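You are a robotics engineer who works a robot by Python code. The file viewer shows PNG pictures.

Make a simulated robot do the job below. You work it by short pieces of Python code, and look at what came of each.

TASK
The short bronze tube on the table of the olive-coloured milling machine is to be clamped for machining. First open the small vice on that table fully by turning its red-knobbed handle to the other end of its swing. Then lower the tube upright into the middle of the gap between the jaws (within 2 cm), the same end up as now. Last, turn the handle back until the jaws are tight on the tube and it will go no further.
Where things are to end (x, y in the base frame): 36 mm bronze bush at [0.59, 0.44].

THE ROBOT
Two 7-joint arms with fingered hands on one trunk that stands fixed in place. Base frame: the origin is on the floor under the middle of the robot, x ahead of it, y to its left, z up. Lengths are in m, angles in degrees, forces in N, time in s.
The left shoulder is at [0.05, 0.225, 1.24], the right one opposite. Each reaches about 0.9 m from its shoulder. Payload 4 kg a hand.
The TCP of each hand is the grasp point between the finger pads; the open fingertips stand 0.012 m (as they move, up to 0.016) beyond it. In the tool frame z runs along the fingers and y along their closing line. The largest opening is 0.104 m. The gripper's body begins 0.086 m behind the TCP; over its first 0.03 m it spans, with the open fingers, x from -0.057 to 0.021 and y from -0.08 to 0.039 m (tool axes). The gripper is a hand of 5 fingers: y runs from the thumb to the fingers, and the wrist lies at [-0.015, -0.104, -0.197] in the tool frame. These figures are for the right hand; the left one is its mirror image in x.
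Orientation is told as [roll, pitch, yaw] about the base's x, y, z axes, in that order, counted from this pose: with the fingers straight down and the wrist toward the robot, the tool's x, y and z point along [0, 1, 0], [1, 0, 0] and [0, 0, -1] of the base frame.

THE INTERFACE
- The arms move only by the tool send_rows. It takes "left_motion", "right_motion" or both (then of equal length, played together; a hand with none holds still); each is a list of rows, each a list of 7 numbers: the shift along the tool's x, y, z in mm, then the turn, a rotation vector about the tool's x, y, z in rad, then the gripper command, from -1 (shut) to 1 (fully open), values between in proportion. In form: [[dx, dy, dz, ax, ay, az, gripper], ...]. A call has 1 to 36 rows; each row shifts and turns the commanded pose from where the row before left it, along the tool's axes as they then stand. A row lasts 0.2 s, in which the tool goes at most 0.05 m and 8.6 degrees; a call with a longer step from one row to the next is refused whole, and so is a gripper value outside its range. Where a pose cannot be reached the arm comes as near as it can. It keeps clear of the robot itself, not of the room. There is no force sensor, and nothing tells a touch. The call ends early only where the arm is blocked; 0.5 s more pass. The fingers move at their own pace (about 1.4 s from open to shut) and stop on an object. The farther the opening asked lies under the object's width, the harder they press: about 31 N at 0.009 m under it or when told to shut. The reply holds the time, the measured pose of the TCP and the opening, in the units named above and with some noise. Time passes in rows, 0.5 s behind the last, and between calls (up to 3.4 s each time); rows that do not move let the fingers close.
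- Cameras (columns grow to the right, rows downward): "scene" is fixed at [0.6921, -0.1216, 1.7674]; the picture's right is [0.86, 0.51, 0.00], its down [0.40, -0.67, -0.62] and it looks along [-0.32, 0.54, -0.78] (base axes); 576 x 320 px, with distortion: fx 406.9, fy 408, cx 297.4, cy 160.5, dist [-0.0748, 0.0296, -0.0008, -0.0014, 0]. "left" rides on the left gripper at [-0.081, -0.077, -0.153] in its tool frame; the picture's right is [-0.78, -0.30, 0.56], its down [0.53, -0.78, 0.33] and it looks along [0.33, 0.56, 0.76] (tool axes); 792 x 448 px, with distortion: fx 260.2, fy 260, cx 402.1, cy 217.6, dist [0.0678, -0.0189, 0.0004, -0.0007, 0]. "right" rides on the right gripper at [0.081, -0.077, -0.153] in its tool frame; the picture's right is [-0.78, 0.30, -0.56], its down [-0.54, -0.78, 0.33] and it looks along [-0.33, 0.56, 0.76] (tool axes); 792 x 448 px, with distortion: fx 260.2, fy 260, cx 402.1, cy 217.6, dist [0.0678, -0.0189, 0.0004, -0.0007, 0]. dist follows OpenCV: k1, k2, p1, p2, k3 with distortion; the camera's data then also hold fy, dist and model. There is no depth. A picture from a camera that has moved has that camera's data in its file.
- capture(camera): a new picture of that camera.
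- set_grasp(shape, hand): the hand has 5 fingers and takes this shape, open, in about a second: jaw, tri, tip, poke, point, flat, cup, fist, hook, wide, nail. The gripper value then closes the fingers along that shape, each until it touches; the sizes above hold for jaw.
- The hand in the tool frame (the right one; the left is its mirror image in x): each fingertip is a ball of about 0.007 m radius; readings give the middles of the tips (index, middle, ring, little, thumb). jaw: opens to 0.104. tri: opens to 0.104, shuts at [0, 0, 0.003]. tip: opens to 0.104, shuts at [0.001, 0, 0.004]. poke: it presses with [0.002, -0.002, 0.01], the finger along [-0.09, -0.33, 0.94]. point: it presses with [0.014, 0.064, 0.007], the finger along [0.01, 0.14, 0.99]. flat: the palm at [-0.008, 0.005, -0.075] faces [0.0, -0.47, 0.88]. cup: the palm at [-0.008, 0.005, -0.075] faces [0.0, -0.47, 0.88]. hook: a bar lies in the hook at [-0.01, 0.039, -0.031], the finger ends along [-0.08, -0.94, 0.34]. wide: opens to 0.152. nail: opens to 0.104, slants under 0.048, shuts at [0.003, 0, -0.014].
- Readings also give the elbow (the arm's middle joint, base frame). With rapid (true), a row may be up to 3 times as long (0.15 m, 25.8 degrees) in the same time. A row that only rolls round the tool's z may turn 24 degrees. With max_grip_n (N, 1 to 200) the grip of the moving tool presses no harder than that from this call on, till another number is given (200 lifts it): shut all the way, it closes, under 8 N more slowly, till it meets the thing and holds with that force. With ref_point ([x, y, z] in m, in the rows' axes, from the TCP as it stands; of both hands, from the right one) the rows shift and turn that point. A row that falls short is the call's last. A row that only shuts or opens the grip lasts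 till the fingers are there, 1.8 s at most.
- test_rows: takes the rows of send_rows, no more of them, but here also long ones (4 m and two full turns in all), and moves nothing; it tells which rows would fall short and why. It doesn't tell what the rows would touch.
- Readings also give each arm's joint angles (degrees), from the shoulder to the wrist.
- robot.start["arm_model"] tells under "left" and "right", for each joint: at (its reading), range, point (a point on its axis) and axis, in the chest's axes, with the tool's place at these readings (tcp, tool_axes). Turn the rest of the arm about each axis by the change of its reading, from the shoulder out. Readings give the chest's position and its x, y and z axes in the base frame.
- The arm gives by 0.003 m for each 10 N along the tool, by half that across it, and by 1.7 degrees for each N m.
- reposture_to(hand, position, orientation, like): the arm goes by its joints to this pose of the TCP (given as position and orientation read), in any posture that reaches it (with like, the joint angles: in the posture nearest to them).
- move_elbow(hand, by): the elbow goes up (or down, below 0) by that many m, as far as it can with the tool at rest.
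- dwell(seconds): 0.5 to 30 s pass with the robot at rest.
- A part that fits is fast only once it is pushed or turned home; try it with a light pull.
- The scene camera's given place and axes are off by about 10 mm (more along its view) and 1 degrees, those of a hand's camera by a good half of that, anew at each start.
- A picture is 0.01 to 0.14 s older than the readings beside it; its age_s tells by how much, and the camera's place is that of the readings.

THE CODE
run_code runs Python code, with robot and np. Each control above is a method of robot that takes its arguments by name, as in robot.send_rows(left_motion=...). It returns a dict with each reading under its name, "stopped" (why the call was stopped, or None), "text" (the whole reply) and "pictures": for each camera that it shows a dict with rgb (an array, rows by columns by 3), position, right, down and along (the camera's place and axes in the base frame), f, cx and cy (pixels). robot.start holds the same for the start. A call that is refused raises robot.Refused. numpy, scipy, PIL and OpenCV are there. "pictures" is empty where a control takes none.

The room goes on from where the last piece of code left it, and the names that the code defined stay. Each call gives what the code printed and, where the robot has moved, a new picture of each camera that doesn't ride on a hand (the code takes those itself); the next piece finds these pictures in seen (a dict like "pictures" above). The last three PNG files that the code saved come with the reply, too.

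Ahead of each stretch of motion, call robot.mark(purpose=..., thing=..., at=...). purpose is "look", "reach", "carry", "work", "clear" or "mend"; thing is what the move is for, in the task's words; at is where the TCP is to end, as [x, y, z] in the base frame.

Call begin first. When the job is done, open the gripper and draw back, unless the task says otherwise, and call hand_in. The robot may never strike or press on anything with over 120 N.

Request:
begin()

```text
The code runs in /workdir/runs/start0.
clock: 0.0
left_position: [0.399, 0.5001, 1.2054]
left_orientation: [0.0, 0.0, 28.0]
left_finger_gap: 0.1035
left_shape: jaw
left_fingertips: [[-0.006, 0.058, 0.0037], [0.011, 0.0584, 0.0036], [0.0284, 0.0601, 0.0002], [0.0427, 0.0574, -0.0185], [0.0003, -0.059, 0.0023]]
left_joint angles: [30.6, 122.1, -21.1, 118.5, 93.1, -61.7, 49.1]
left_elbow: [-0.0225, 0.5228, 1.4007]
right_position: [0.5817, -0.0003, 1.2874]
right_orientation: [0.0, 0.0, 28.0]
right_finger_gap: 0.1037
right_shape: jaw
right_fingertips: [[0.006, 0.0581, 0.0029], [-0.0109, 0.0598, 0.0035], [-0.0281, 0.0596, 0.0007], [-0.0429, 0.0564, -0.019], [-0.0006, -0.0586, 0.0022]]
right_joint angles: [92.1, 12.8, -48.7, 83.6, 62.5, -101.5, 30.9]
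right_elbow: [0.3924, -0.2894, 1.2662]
chest position: [0.0008, -0.0013, 1.2401]
chest axes: [[1.0, 0.0, 0.0], [0.0, 1.0, 0.0], [0.0, 0.0, 1.0]]
at 0 s; pictures: scene
```

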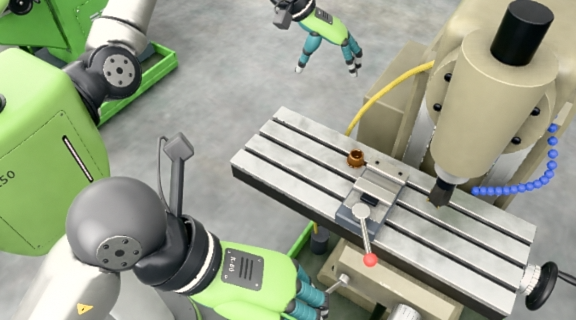

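```python
from PIL import Image
import cv2, json
print(robot.start.keys())
print(robot.start['arm_model'])
pics={}
for c in ['scene','left','right']:
    r=robot.capture(camera=c)
    p=r['pictures'][c]; pics[c]=p
    print(c,{k:v for k,v in p.items() if k!='rgb'})
    im=Image.fromarray(p['rgb'])
    s=3 if c=='scene' else 2
    im.resize((im.width*s,im.height*s),Image.LANCZOS).save(f'{c}0.png')
```

```text
dict_keys(['stopped', 'text', 'clock', 'left_position', 'left_orientation', 'left_finger_gap', 'left_shape', 'left_fingertips', 'left_joint angles', 'left_elbow', 'right_position', 'right_orientation', 'right_finger_gap', 'right_shape', 'right_fingertips', 'right_joint angles', 'right_elbow', 'chest position', 'chest axes', 'pictures', 'arm_model'])
{'left': {'at': [30.58, 122.07, -21.12, 118.54, 93.12, -61.66, 49.13], 'range': [[-66.0, 170.0], [-23.0, 147.0], [-147.0, 147.0], [2.0, 144.0], [-164.0, 164.0], [-115.0, 115.0], [-172.0, 172.0]], 'point': [[0.05, 0.155, 0.0], [0.05, 0.225, 0.0], [0.0216, 0.314, 0.048], [-0.0254, 0.5254, 0.1642], [0.0816, 0.5171, 0.1709], [0.2995, 0.464, 0.1636], [0.3287, 0.4795, 0.1196]], 'axis': [[0.0, -1.0, 0.0], [0.8609, 0.0, 0.5088], [0.2701, -0.8474, -0.4571], [0.092, 0.4953, -0.8638], [-0.971, 0.2369, 0.0325], [-0.2254, -0.8615, -0.455], [-0.5311, -0.2828, 0.7987]], 'slides': [False, False, False, False, False, False, False], 'tcp': [0.3987, 0.4998, -0.0337], 'tool_axes': [[-0.4702, 0.8826, -0.0002], [0.8826, 0.4702, -0.0001], [0.0, -0.0002, -1.0]]}, 'right': {'at': [92.06, 12.82, -48.68, 83.58, 62.53, -101.5, 30.85], 'range': [[-66.0, 170.0], [-23.0, 147.0], [-147.0, 147.0], [2.0, 144.0], [-164.0, 164.0], [-115.0, 115.0], [-172.0, 172.0]], 'point': [[0.05, -0.155, 0.0], [0.05, -0.225, 0.0], [0.1523, -0.2483, 0.0037], [0.3939, -0.288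, 0.0256], [0.4395, -0.2199, 0.0951], [0.4958, -0.0621, 0.2444], [0.525, -0.0466, 0.2005]], 'axis': [[0.0, -1.0, 0.0], [0.0359, 0.0, -0.9994], [0.9744, -0.2219, 0.035], [-0.1734, -0.6438, 0.7452], [0.2509, 0.7029, 0.6656], [0.765, -0.5653, 0.3086], [0.5312, 0.2829, -0.7986]], 'slides': [False, False, False, False, False, False, False], 'tcp': [0.5809, 0.0002, 0.0472], 'tool_axes': [[-0.4699, 0.8827, 0.0001], [0.8827, 0.4699, 0.0], [0.0, 0.0001, -1.0]]}}
scene {'position': array([ 0.6921, -0.1216,  1.7674]), 'right': array([0.8613, 0.5081, 0.    ]), 'down': array([ 0.397 , -0.673 , -0.6241]), 'along': array([-0.3171,  0.5376, -0.7813]), 'f': 406.9, 'cx': 297.4, 'cy': 160.5, 'fy': 408.0, 'dist': array([-0.0748,  0.0296, -0.0008, -0.0014,  0.    ]), 'model': 'radial', 'age_s': 0.043}
left {'position': array([0.3692, 0.3921, 1.3593]), 'right': array([ 0.1029, -0.8237, -0.5576]), 'down': array([-0.9375,  0.1072, -0.3313]), 'along': array([ 0.3326,  0.5569, -0.7611]), 'f': 260.2, 'cx': 402.1, 'cy': 217.6, 'fy': 260.0, 'dist': array([ 0.0678, -0.0189,  0.0004, -0.0007,  0.    ]), 'model': 'radial', 'age_s': 0.035}
right {'position': array([0.4736, 0.0362, 1.4398]), 'right': array([ 0.6267, -0.5441,  0.5578]), 'down': array([-0.4332, -0.8383, -0.331 ]), 'along': array([ 0.6478, -0.0342, -0.761 ]), 'f': 260.2, 'cx': 402.1, 'cy': 217.6, 'fy': 260.0, 'dist': array([ 0.0678, -0.0189,  0.0004, -0.0007,  0.    ]), 'model': 'radial', 'age_s': 0.048}
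at 0 s; pictures: scene0.png, left0.png, right0.png
```

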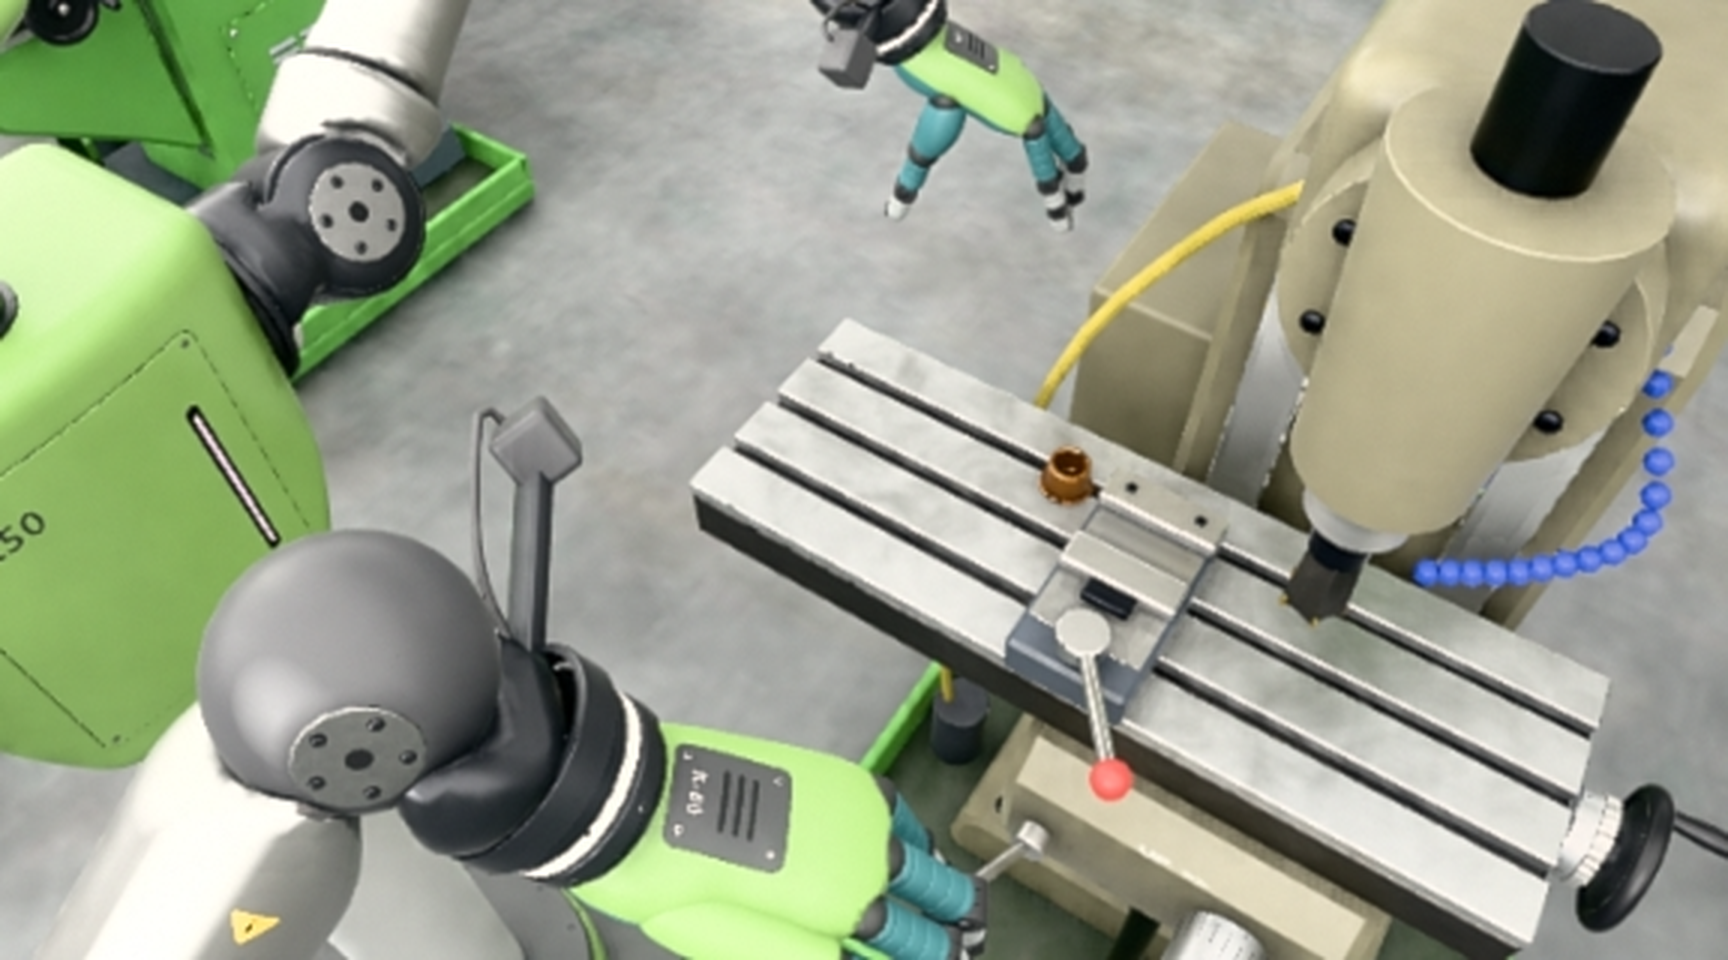

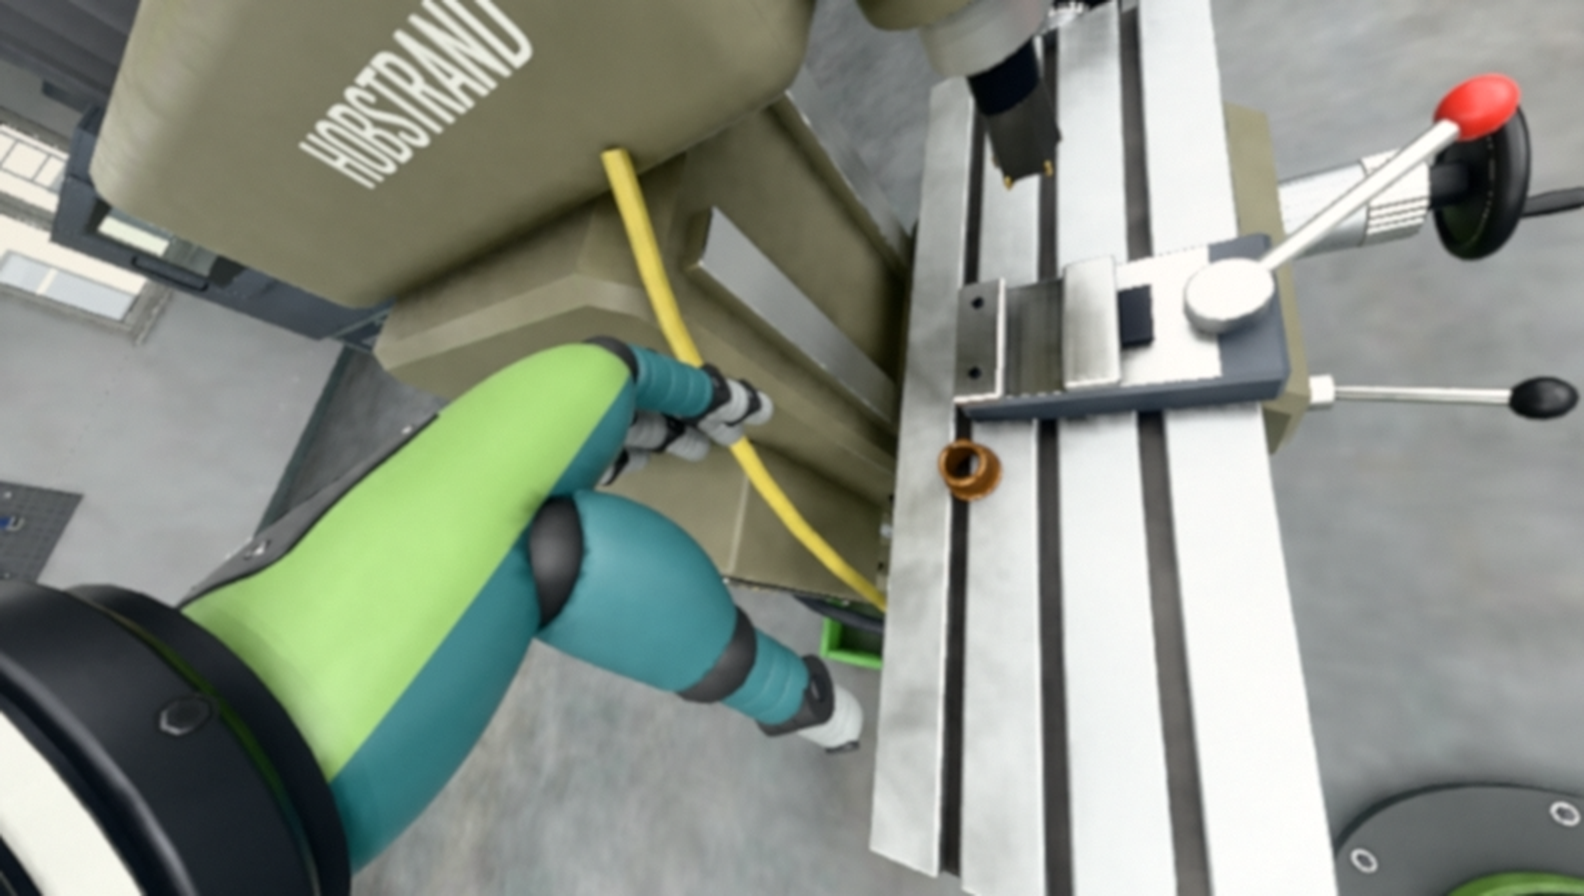

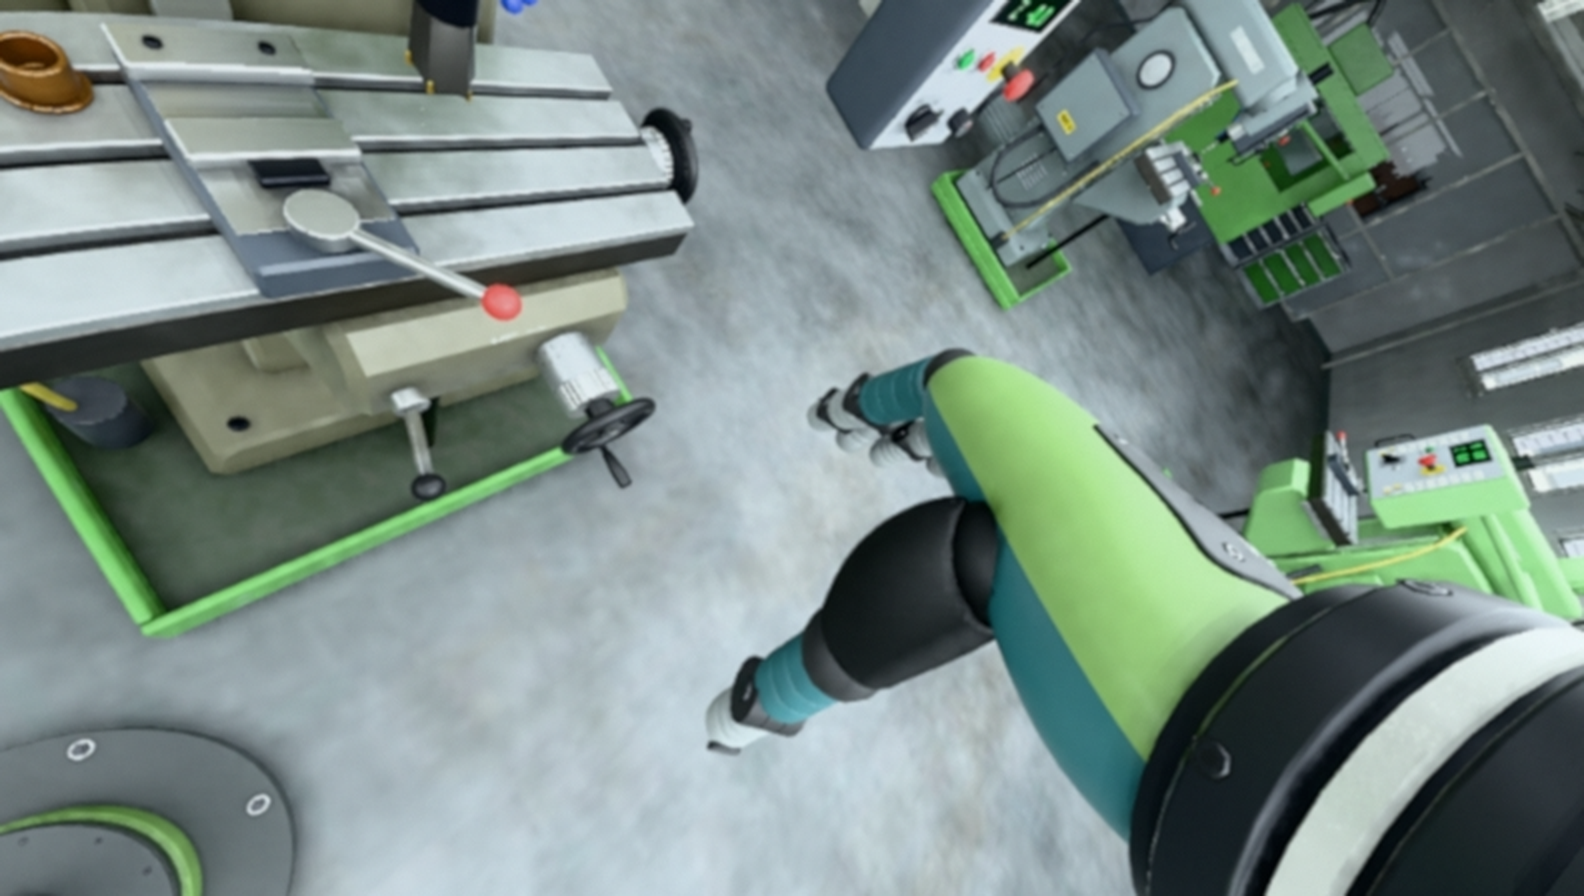

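```python
from PIL import ImageDraw
def crop(p,box,s,name,grid=10):
    im=Image.fromarray(p['rgb']).crop(box)
    im=im.resize((im.width*s,im.height*s),Image.BICUBIC)
    d=ImageDraw.Draw(im)
    for x in range((box[0]//grid+1)*grid,box[2],grid):
        X=(x-box[0]+0.5)*s; d.line([X,0,X,8],fill=(255,255,0)); 
        if x%(2*grid)==0: d.text((X-8,9),str(x),fill=(255,0,255))
    for y in range((box[1]//grid+1)*grid,box[3],grid):
        Y=(y-box[1]+0.5)*s; d.line([0,Y,8,Y],fill=(255,255,0)); 
        if y%(2*grid)==0: d.text((10,Y-5),str(y),fill=(255,0,255))
    im.save(name)
def avg(c,n=6):
    ps=[robot.capture(camera=c)['pictures'][c] for _ in range(n)]
    p=dict(ps[-1]); p['rgb']=np.mean([q['rgb'].astype(float) for q in ps],0).round().astype(np.uint8)
    for k in ['position','right','down','along']:
        p[k]=np.mean([q[k] for q in ps],0)
    return p
P0={c:avg(c) for c in ['scene','left','right']}
crop(P0['scene'],(320,135,440,275),8,'a.png')
crop(P0['left'],(450,20,790,270),5,'b.png')
crop(P0['right'],(0,0,280,180),6,'c.png')
```

```text
at 0 s; pictures: a.png, b.png, c.png
```

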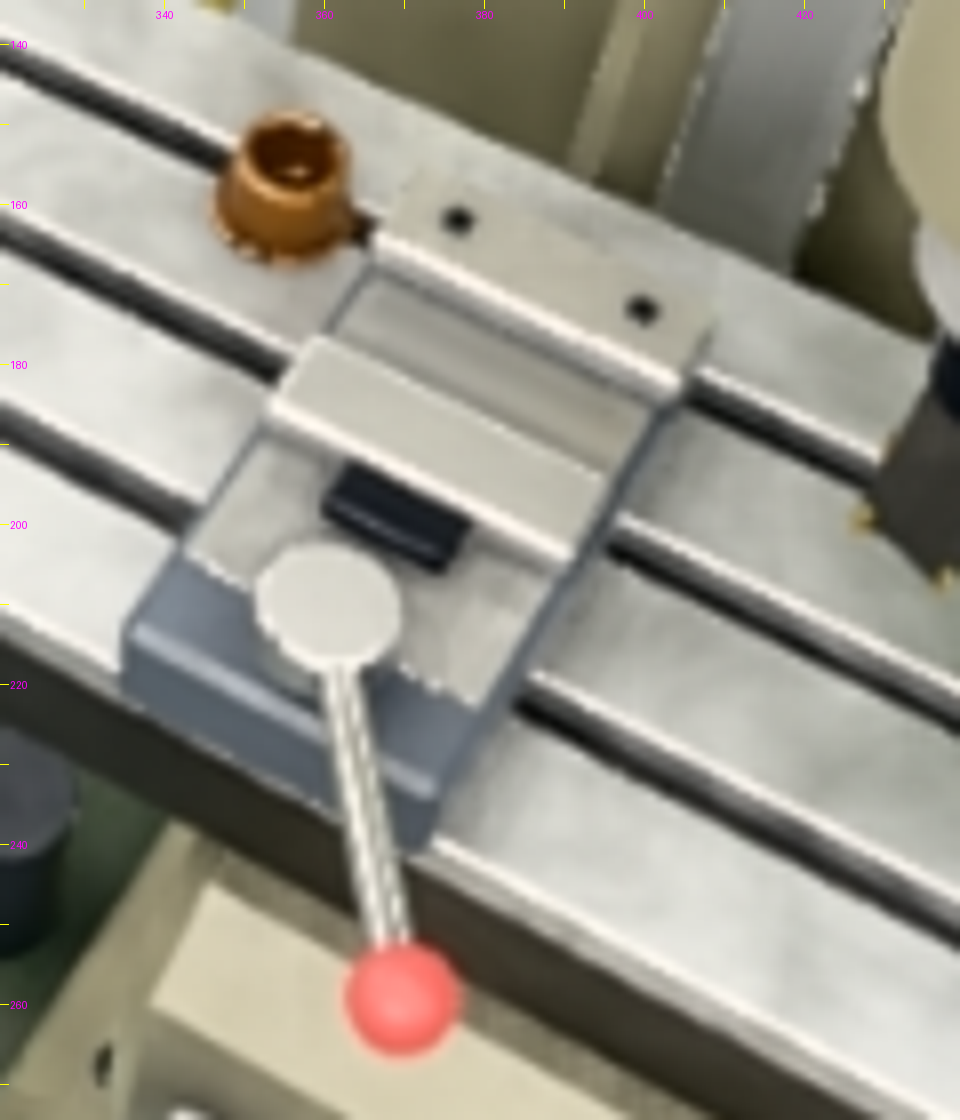

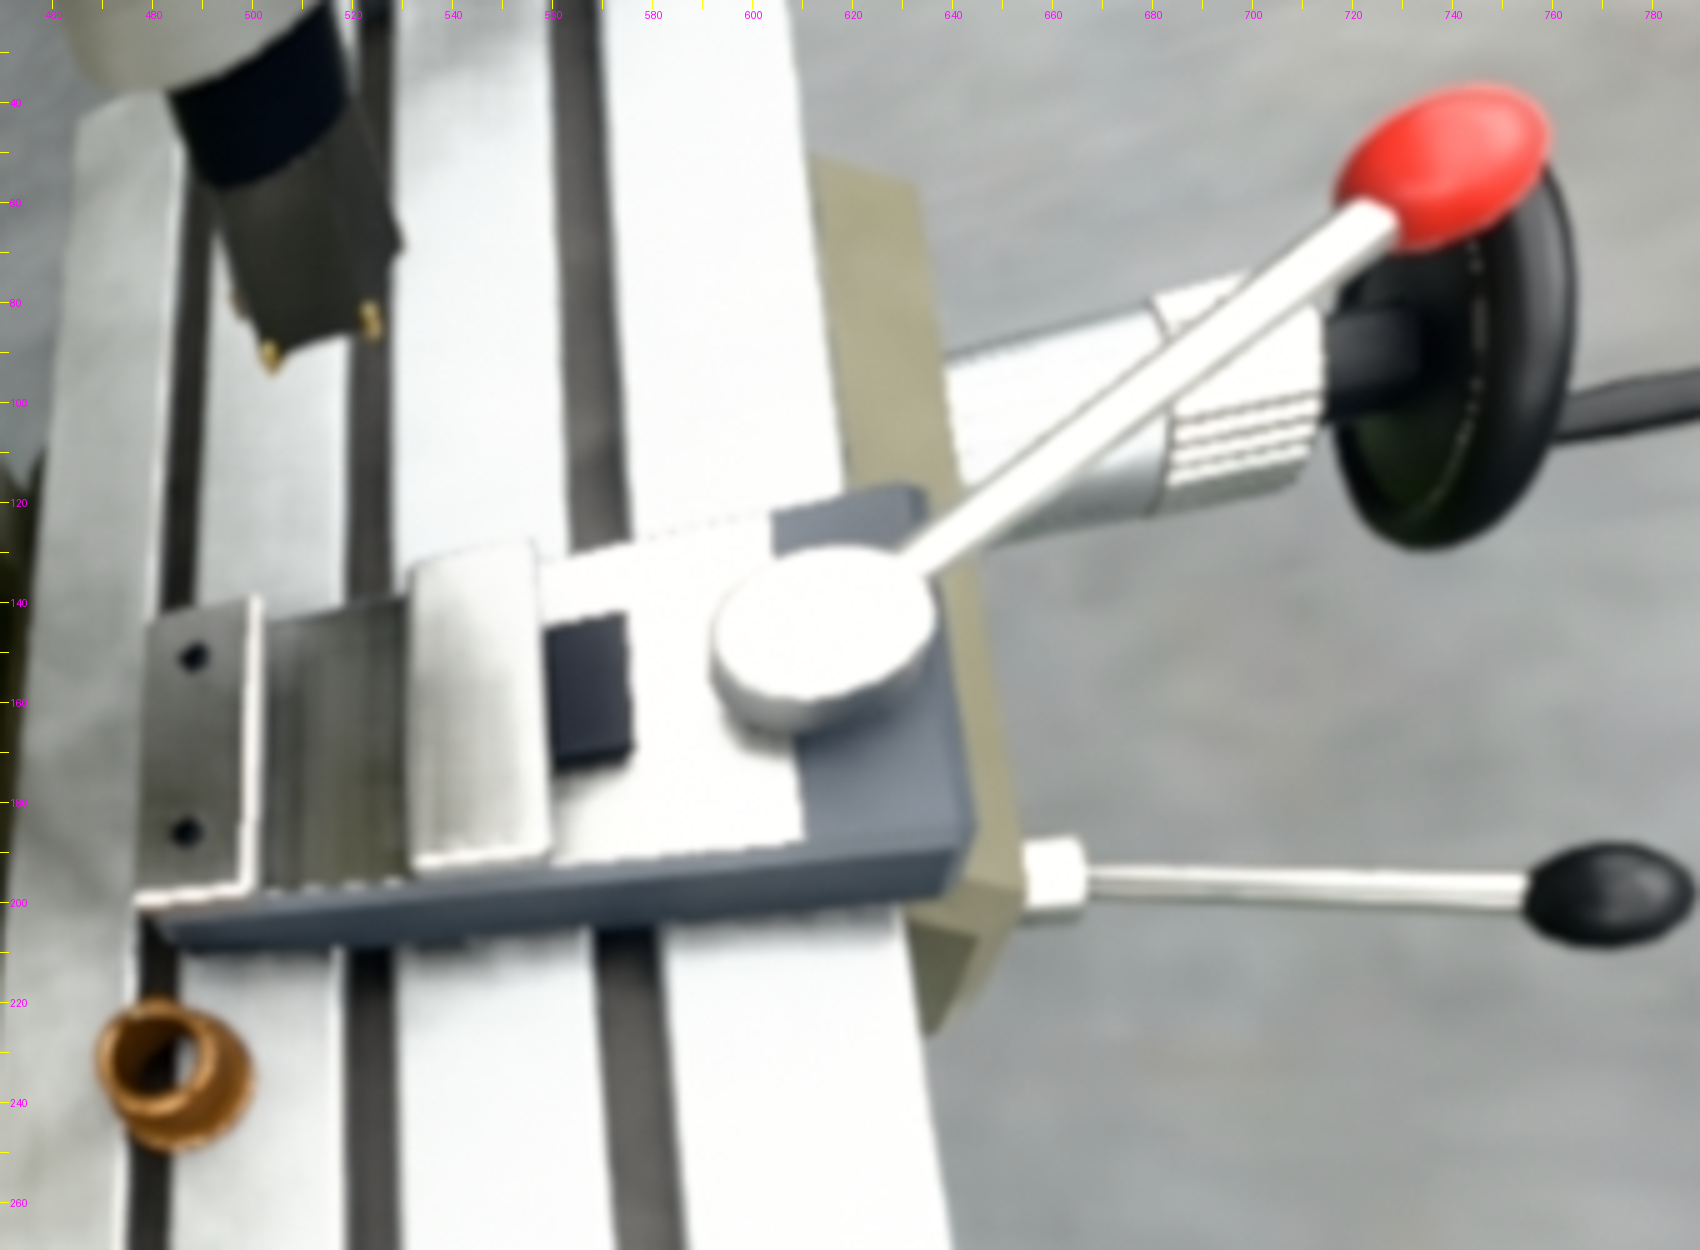

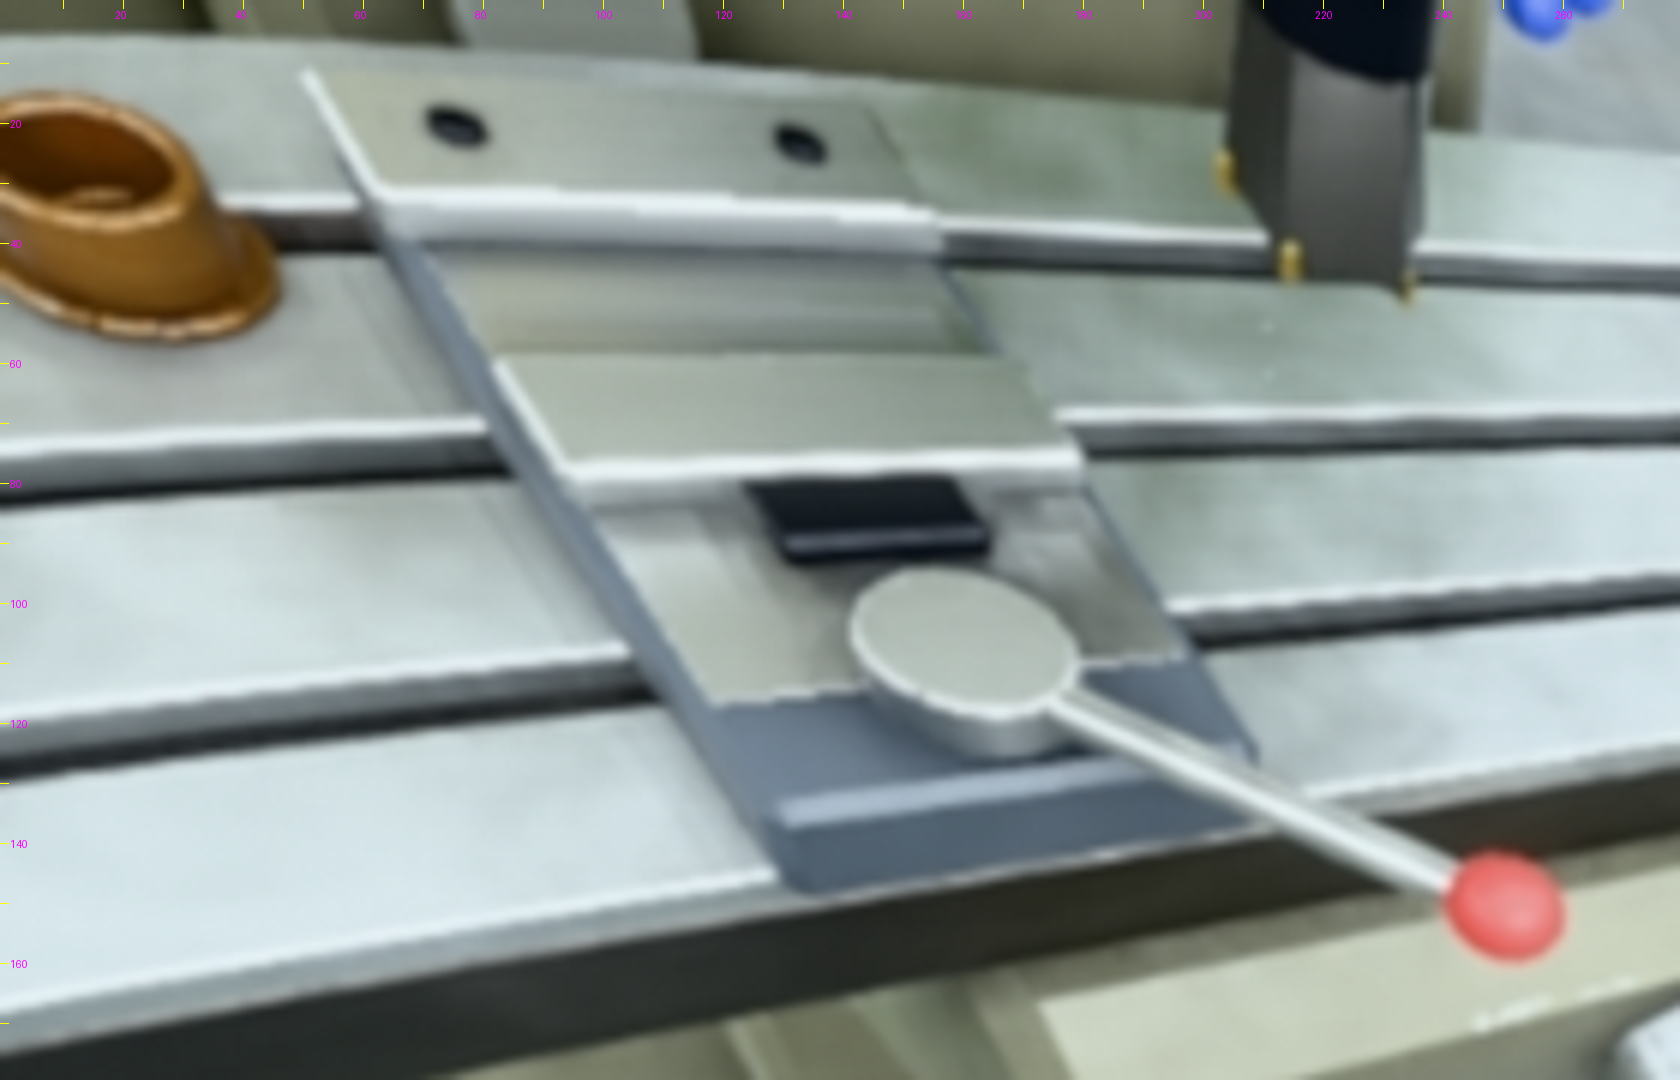

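```python
from scipy.optimize import least_squares
from scipy.spatial.transform import Rotation as Rot
np.set_printoptions(precision=4,suppress=True,linewidth=150)
def Kof(p): return np.array([[p['f'],0,p['cx']],[0,p['fy'],p['cy']],[0,0,1.]])
def Rof(p):
    R=np.array([p['right'],p['down'],p['along']]).T
    U,_,V=np.linalg.svd(R); return U@V
def camadj(p,d):
    q=dict(p); R=Rof(p)@Rot.from_rotvec(d[3:]).as_matrix()
    q['position']=p['position']+Rof(p)@d[:3]; q['right'],q['down'],q['along']=R.T
    return q
def proj(p,X):
    X=np.atleast_2d(X); c=(X-p['position'])@Rof(p)
    x=c[:,0]/c[:,2]; y=c[:,1]/c[:,2]; k1,k2,p1,p2,k3=p['dist']; r2=x*x+y*y
    f=1+k1*r2+k2*r2*r2+k3*r2**3
    xd=x*f+2*p1*x*y+p2*(r2+2*x*x); yd=y*f+p1*(r2+2*y*y)+2*p2*x*y
    return np.stack([p['f']*xd+p['cx'],p['fy']*yd+p['cy']],1)
def ray(p,uv):
    n=cv2.undistortPointsIter(np.array([[uv]],float),Kof(p),np.array(p['dist']),None,None,(cv2.TERM_CRITERIA_COUNT|cv2.TERM_CRITERIA_EPS,100,1e-10))[0,0]
    d=Rof(p)@np.array([n[0],n[1],1]); return d/np.linalg.norm(d)
def onz(p,uv,z):
    d=ray(p,uv); return p['position']+d*(z-p['position'][2])/d[2]
def tri(obs):
    A=np.zeros((3,3)); b=np.zeros(3)
    for p,uv in obs:
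        d=ray(p,uv); M=np.eye(3)-np.outer(d,d); A+=M; b+=M@p['position']
    return np.linalg.solve(A,b)
def cv(box,s): return lambda X,Y:(box[0]+X/s-.5,box[1]+Y/s-.5)
S=cv((320,135),8);L=cv((450,20),5);Rr=cv((0,0),6)
obs={'s1':{'scene':S(458,220),'left':L(186,832),'right':Rr(457,127)},
's2':{'scene':S(643,309),'left':L(194,657),'right':Rr(801,144)},
'hub':{'scene':S(328,607),'left':L(824,622),'right':Rr(965,642)},
'knob':{'scene':S(402,998),'left':L(1443,167),'right':Rr(1505,906)},
'tube':{'scene':S(296,155),'left':L(156,1057),'right':Rr(75,160)},
'pl':{'scene':S(186,553),'left':L(804,840),'right':Rr(712,706)},
'pr':{'scene':S(477,708),'left':L(771,512),'right':Rr(1187,657)},
'i1':{'scene':S(862,520),'left':L(270,357),'right':Rr(1226,172)},
'i2':{'scene':S(943,578),'left':L(371,320),'right':Rr(1290,262)},
'lk':{'left':L(1608,895),'right':(214,243)},
}
for k,o in obs.items():
    X=tri([(P0[c],uv) for c,uv in o.items()])
    print(k,X,[ (c,(proj(P0[c],X)[0]-uv).round(1)) for c,uv in o.items()])
crop(P0['scene'],(220,90,576,320),4,'a.png',20)
```

```text
s1 [0.5542 0.4971 0.9997] [('scene', array([1.8, 1.8])), ('left', array([4. , 3.1])), ('right', array([-5.4, -7.6]))]
s2 [0.6145 0.4942 1.0003] [('scene', array([1.7, 1.6])), ('left', array([4. , 2.8])), ('right', array([-4.3, -7. ]))]
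hub [0.5779 0.35   1.0058] [('scene', array([1.6, 1.8])), ('left', array([4.8, 2.7])), ('right', array([-3.5, -4.8]))]
knob [0.6434 0.2486 1.0192] [('scene', array([1.4, 1.8])), ('left', array([6.3, 2.2])), ('right', array([-2.1, -3.7]))]
tube [0.4937 0.5166 0.9718] [('scene', array([1.5, 2. ])), ('left', array([2.9, 2.8])), ('right', array([-5. , -6.7]))]
pl [0.5326 0.3581 0.9839] [('scene', array([1.5, 2.3])), ('left', array([4.7, 3. ])), ('right', array([-4.7, -5.5]))]
pr [0.6244 0.3534 0.9865] [('scene', array([1.7, 1.9])), ('left', array([5.1, 2.7])), ('right', array([-3.1, -4.9]))]
i1 [0.6961 0.4595 1.02  ] [('scene', array([ 4.6, -4.3])), ('left', array([8.6, 4. ])), ('right', array([ 0.4, -0.2]))]
i2 [0.7123 0.4447 1.0093] [('scene', array([-2. , -0.9])), ('left', array([0.2, 4. ])), ('right', array([ 5.8, -1.5]))]
lk [0.5674 0.1824 0.8004] [('left', array([2. , 2.3])), ('right', array([ 1.5, -1.4]))]
at 0 s; pictures: a.png
```

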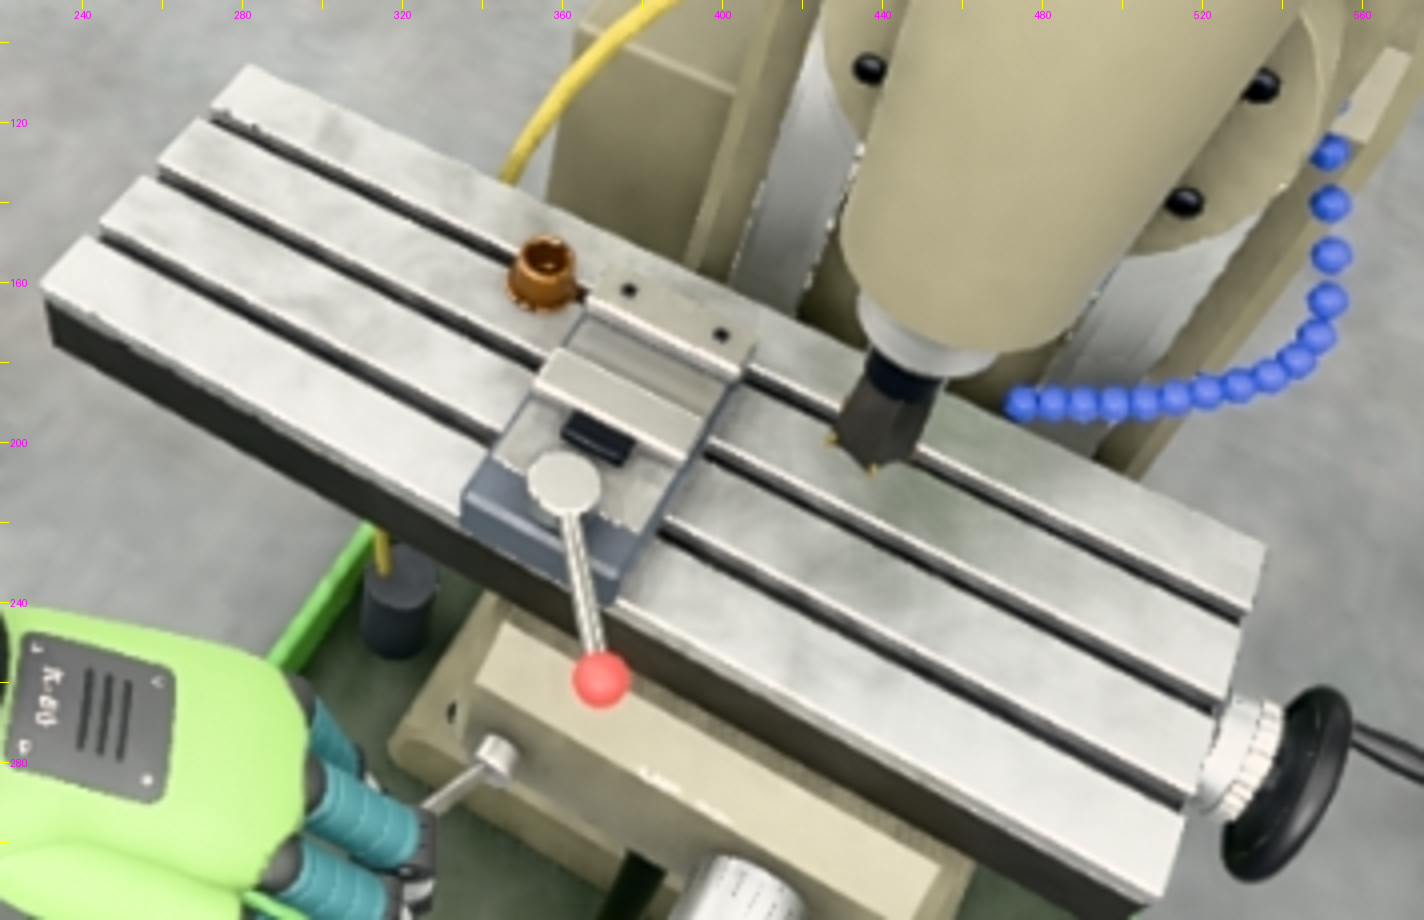

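```python
R0=np.array([[0,1,0],[1,0,0],[0,0,-1.]]).T
def Rtool(o): return Rot.from_euler('xyz',o,degrees=True).as_matrix()@R0
def eul(R): return Rot.from_matrix(R@R0.T).as_euler('xyz',degrees=True)
st=robot.start
def tips(r,h): return np.array(r[h+'_position'])+np.array(r[h+'_fingertips'])@Rtool(r[h+'_orientation']).T
def cropm(p,box,s,name,pts=(),grid=10,rad=None,lines=()):
    crop(p,box,s,name,grid)
    im=Image.open(name); d=ImageDraw.Draw(im)
    f=lambda uv:((uv[0]-box[0]+.5)*s,(uv[1]-box[1]+.5)*s)
    for X in pts:
        x,y=f(proj(p,X)[0]); d.line([x-5,y,x+5,y],fill=(255,0,0)); d.line([x,y-5,x,y+5],fill=(255,0,0))
        if rad:
            r=rad*p['f']/np.linalg.norm(X-p['position'])*s; d.ellipse([x-r,y-r,x+r,y+r],outline=(255,0,0))
    for ln in lines:
        d.line([f(u) for u in proj(p,np.array(ln))],fill=(255,0,255))
    im.save(name)
cropm(P0['scene'],(260,0,380,90),10,'a.png',tips(st,'left'),rad=.007)
cropm(P0['left'],(290,160,450,390),5,'b.png',tips(st,'left'),rad=.007)
cropm(P0['right'],(340,160,500,390),5,'c.png',tips(st,'right'),rad=.007)
```

```text
at 0 s; pictures: a.png, b.png, c.png
```

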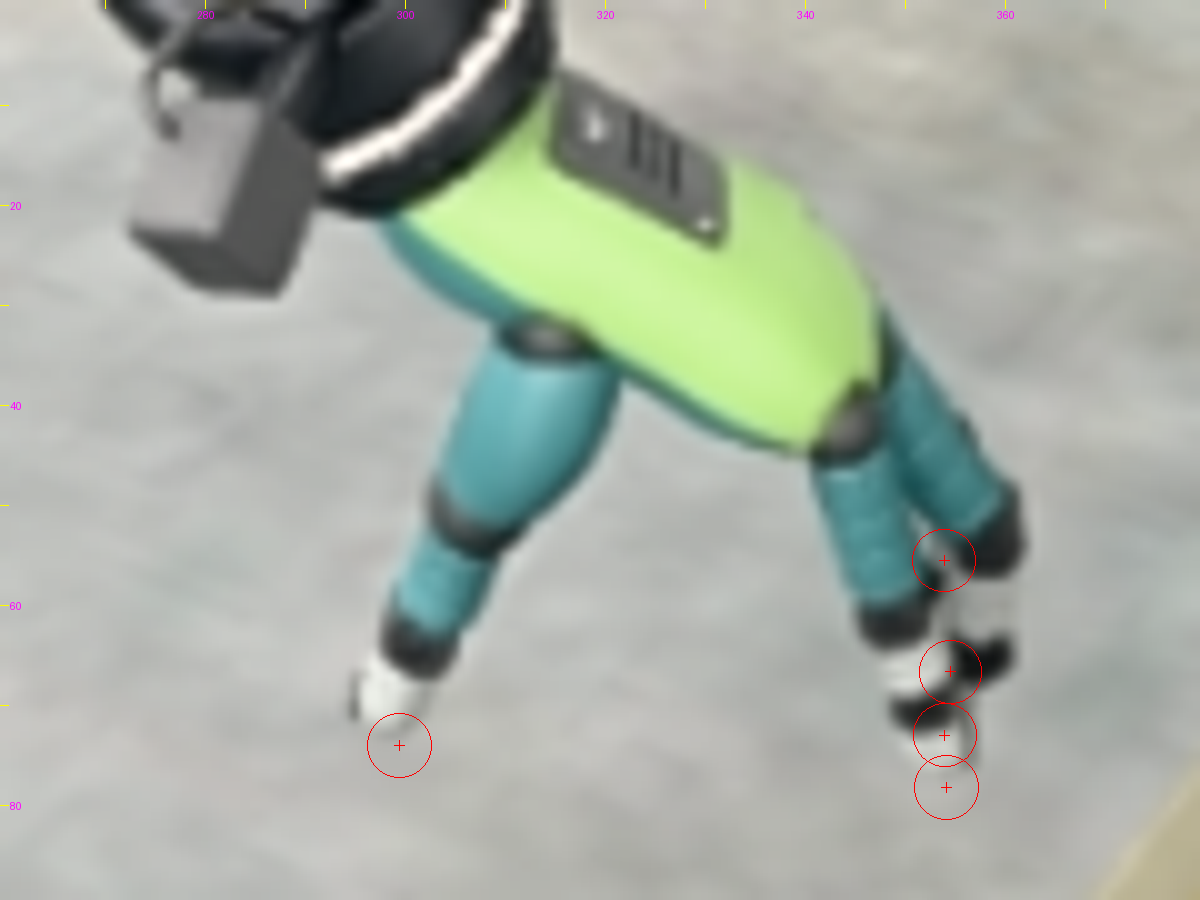

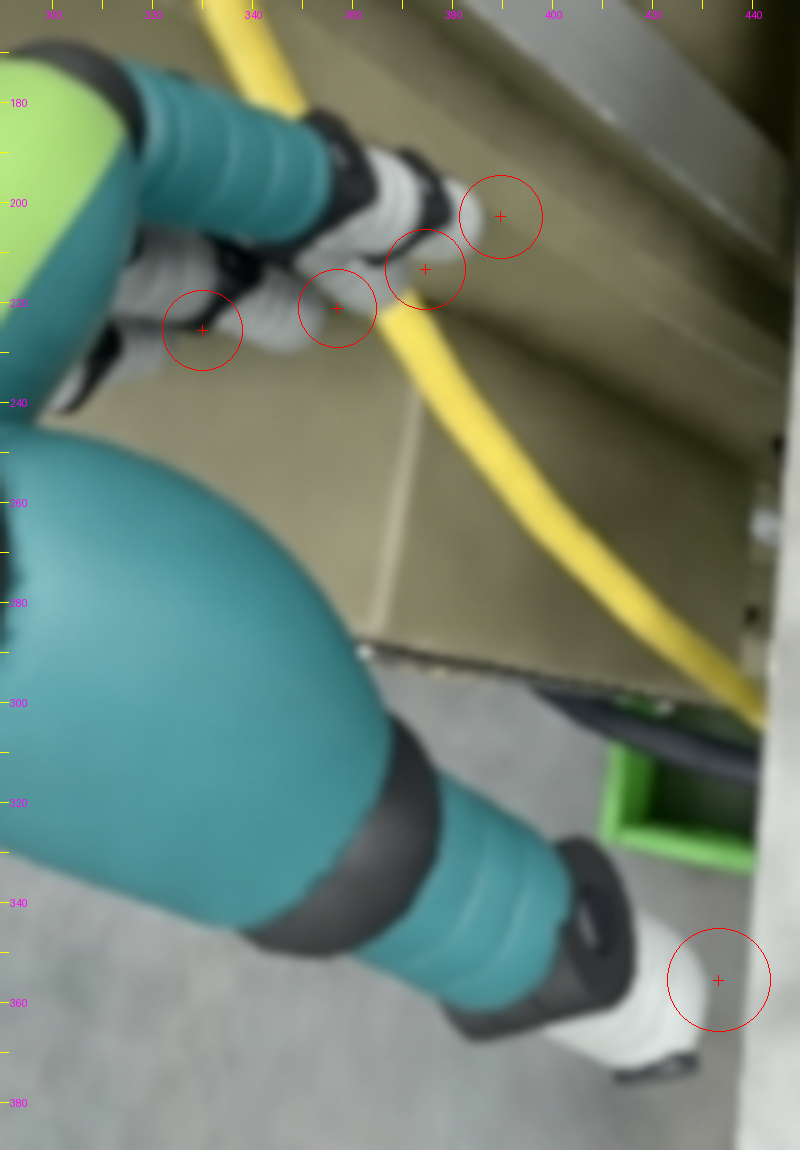

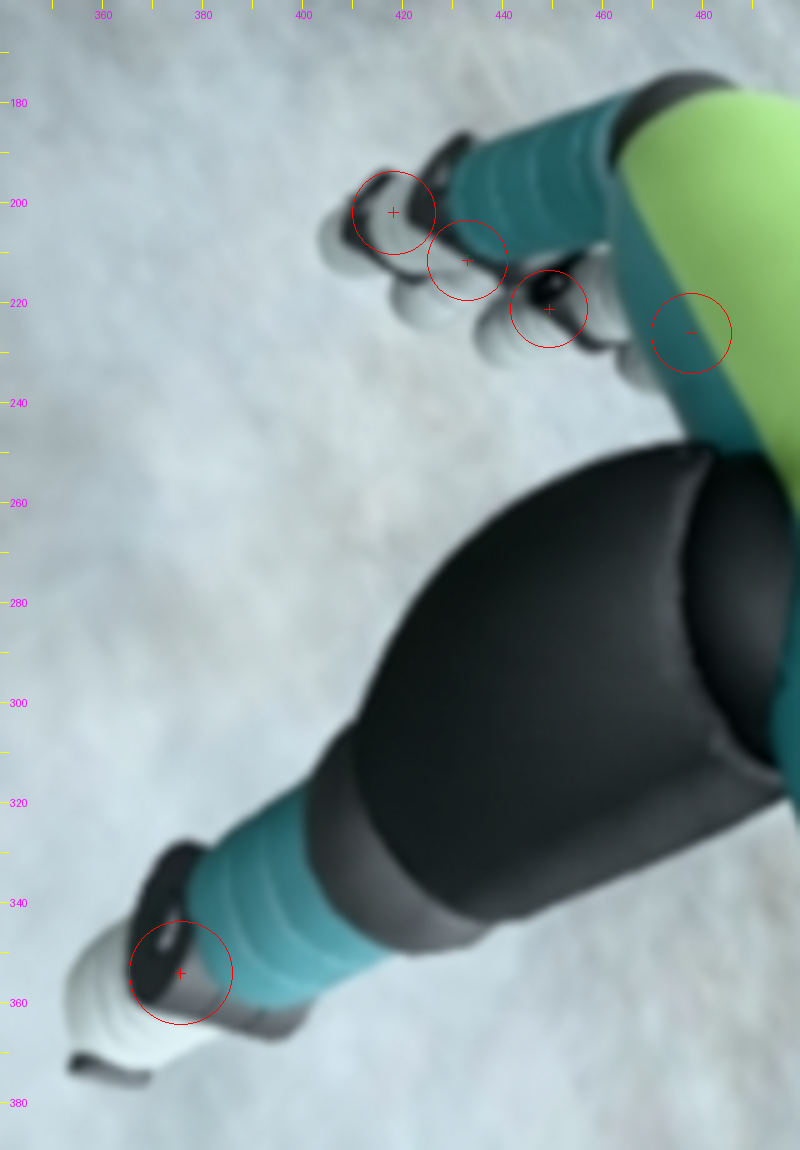

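```python
S4=cv((220,90),4)
for k in ['i1','i2']: obs.pop(k)
obs['tFR']={'scene':S4(1267,546),'right':(593/2-.5,55/2-.5),'left':L(80,122)}
obs['tNR']={'scene':S4(1162,896),'right':(694/2-.5,225/2-.5)}
obs['tFL']={'scene':S4(250,65),'left':(871/2-.5,848/2-.5)}
obs['tNL']={'scene':S4(41,288)}
obs['lh']={'scene':S4(497,752),'right':(408/2-.5,398/2-.5)}
obs.pop('lh')
tl=tips(st,'left'); tr=tips(st,'right')
A=cv((290,160),5);B=cv((340,160),5);C=cv((260,0),10)
known=[('left',tl[0],A(441,221),1),('left',tl[1],A(369,275),1.5),('left',tl[2],A(286,314),1),('left',tl[4],A(650,1005),2.5),
('right',tr[0],B(359,237),1),('right',tr[1],B(430,292),1),('right',tr[2],B(513,331),1),('right',tr[4],B(118,1003),2.5),
('scene',tl[4],C(392,705),1),('scene',tl[0],C(935,745),1)]
names=list(obs); cams=['scene','left','right']
X0=[tri([(P0[c],uv) for c,uv in obs[k].items()]) if len(obs[k])>1 else onz(P0['scene'],obs[k]['scene'],.95) for k in names]
def unpack(x):
    D={c:x[6*i:6*i+6] for i,c in enumerate(cams)}; X=dict(zip(names,x[18:].reshape(-1,3))); return D,X
def res(x):
    D,X=unpack(x); Q={c:camadj(P0[c],D[c]) for c in cams}; r=[]
    for k in names:
        for c,uv in obs[k].items(): r+=list((proj(Q[c],X[k])[0]-uv)/(1.2 if k[0]=='t' and k!='tube' else .5))
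    for c,Xk,uv,s in known: r+=list((proj(Q[c],Xk)[0]-uv)/s)
    r+=list(D['scene'][:3]/[.008,.008,.012])+list(D['scene'][3:]/np.radians(.8))
    for c in ['left','right']: r+=list(D[c][:3]/.005)+list(D[c][3:]/np.radians(.5))
    r+=[(X['s1'][2]-X['s2'][2])/.0003,(X['pl'][2]-X['pr'][2])/.0005]+[(X[k][2]-X['tFR'][2])/.001 for k in ['tNR','tFL','tNL']]
    return np.array(r)
sol=least_squares(res,np.r_[np.zeros(18),np.ravel(X0)],x_scale=.01)
D,X=unpack(sol.x); Q0={c:camadj(P0[c],D[c]) for c in cams}
cov=np.linalg.inv(sol.jac.T@sol.jac); sd=np.sqrt(np.diag(cov))
for c in cams: print(c,D[c][:3],np.degrees(D[c][3:]))
for i,k in enumerate(names): print(k,X[k],sd[18+3*i:21+3*i],[(c,(proj(Q0[c],X[k])[0]-uv).round(1)) for c,uv in obs[k].items()])
for c,Xk,uv,s in known: print(c,(proj(Q0[c],Xk)[0]-uv).round(1))
print(sol.cost)
```

```text
scene [-0.      0.0013 -0.0031] [-0.5328  0.2754 -0.4973]
left [ 0.0069 -0.0031  0.0021] [-0.4922  0.5854 -0.283 ]
right [ 0.0067 -0.0036 -0.0016] [ 0.1792 -0.146  -0.1514]
s1 [0.5581 0.4924 0.9999] [0.0017 0.0024 0.0038] [('scene', array([0.3, 0.1])), ('left', array([0.2, 0.3])), ('right', array([ 0. , -0.2]))]
s2 [0.6186 0.4903 0.9999] [0.002  0.0025 0.0038] [('scene', array([0.2, 0. ])), ('left', array([0.2, 0.1])), ('right', array([-0.1, -0.1]))]
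hub [0.5821 0.3463 1.0065] [0.0017 0.0017 0.0034] [('scene', array([-0. , -0.3])), ('left', array([-0.1, -0.2])), ('right', array([-0.1,  0.3]))]
knob [0.6486 0.2458 1.0185] [0.0021 0.0016 0.0037] [('scene', array([-0.1, -0.1])), ('left', array([-0.1, -0.2])), ('right', array([-0.1,  0.3]))]
tube [0.4972 0.5094 0.975 ] [0.0015 0.0027 0.0043] [('scene', array([-0.4, -0.2])), ('left', array([-0.2, -0.1])), ('right', array([0.1, 0.1]))]
pl [0.537  0.3537 0.9853] [0.0015 0.0018 0.0036] [('scene', array([-0.1,  0.1])), ('left', array([ 0.1, -0.1])), ('right', array([-0.1, -0.3]))]
pr [0.6294 0.3503 0.9854] [0.002  0.0019 0.0036] [('scene', array([0.2, 0.2])), ('left', array([-0. ,  0.2])), ('right', array([0. , 0.1]))]
lk [0.5666 0.1798 0.8157] [0.0025 0.0019 0.0066] [('left', array([0. , 0.1])), ('right', array([ 0.1, -0.1]))]
tFR [0.9536 0.5613 0.9408] [0.0059 0.0052 0.0064] [('scene', array([0.2, 0.1])), ('right', array([-0.4,  0.3])), ('left', array([-0.1, -0.1]))]
tNR [0.9457 0.3212 0.9408] [0.0058 0.0038 0.0065] [('scene', array([-0.3, -0.1])), ('right', array([ 0.5, -0.3]))]
tFL [0.2283 0.5864 0.9408] [0.004  0.0046 0.0065] [('scene', array([0.2, 0.2])), ('left', array([-0. ,  0.1]))]
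tNL [0.2206 0.3443 0.9408] [0.0055 0.0047 0.0065] [('scene', array([-0., -0.]))]
left [1.  0.3]
left [ 0.3 -0.1]
left [-0.8 -0.1]
left [-1.1 -0.8]
right [-0.3  0.4]
right [ 0.3 -1.2]
right [0.  0.6]
right [ 1.8 -0.2]
scene [-0.4 -0.2]
scene [-0.2  0.5]
10.142175254444561
at 0 s; pictures: none, as the robot has not moved
```

```python
def rect(p,z,xr,yr,res=0.00025,g=0.01):
    xs=np.arange(xr[0],xr[1],res); ys=np.arange(yr[1],yr[0],-res)
    XX,YY=np.meshgrid(xs,ys); W=np.stack([XX.ravel(),YY.ravel(),np.full(XX.size,z)],1)
    uv=proj(p,W).reshape(XX.shape+(2,)).astype(np.float32)
    im=Image.fromarray(cv2.remap(p['rgb'],uv[...,0],uv[...,1],cv2.INTER_CUBIC)); d=ImageDraw.Draw(im)
    for x in np.arange(np.ceil(xr[0]/g)*g,xr[1],g):
        u=(x-xr[0])/res; d.line([u,0,u,8],fill=(255,0,255)); 
        if round(x/g)%2==0: d.text((u-10,10),f'{x:.2f}',fill=(255,0,255))
        for y in np.arange(np.ceil(yr[0]/g)*g,yr[1],g):
            v=(yr[1]-y)/res; d.ellipse([u-1,v-1,u+1,v+1],fill=(255,0,255))
    for y in np.arange(np.ceil(yr[0]/g)*g,yr[1],g):
        v=(yr[1]-y)/res; d.line([0,v,8,v],fill=(255,0,255))
        if round(y/g)%2==0: d.text((10,v-5),f'{y:.2f}',fill=(255,0,255))
    return im
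def hcat(ims,name):
    W=sum(i.width for i in ims); H=max(i.height for i in ims); o=Image.new('RGB',(W,H)); x=0
    for i in ims: o.paste(i,(x,0)); x+=i.width
    o.save(name)
hcat([rect(Q0[c],1.0,(.52,.66),(.30,.53)) for c in cams],'a.png')
hcat([rect(Q0[c],.975,(.45,.55),(.46,.56),.0002) for c in cams],'b.png')
hcat([rect(Q0[c],.943,(.45,.55),(.46,.56),.0002) for c in cams],'c.png')
```

```text
at 0 s; pictures: a.png, b.png, c.png
```

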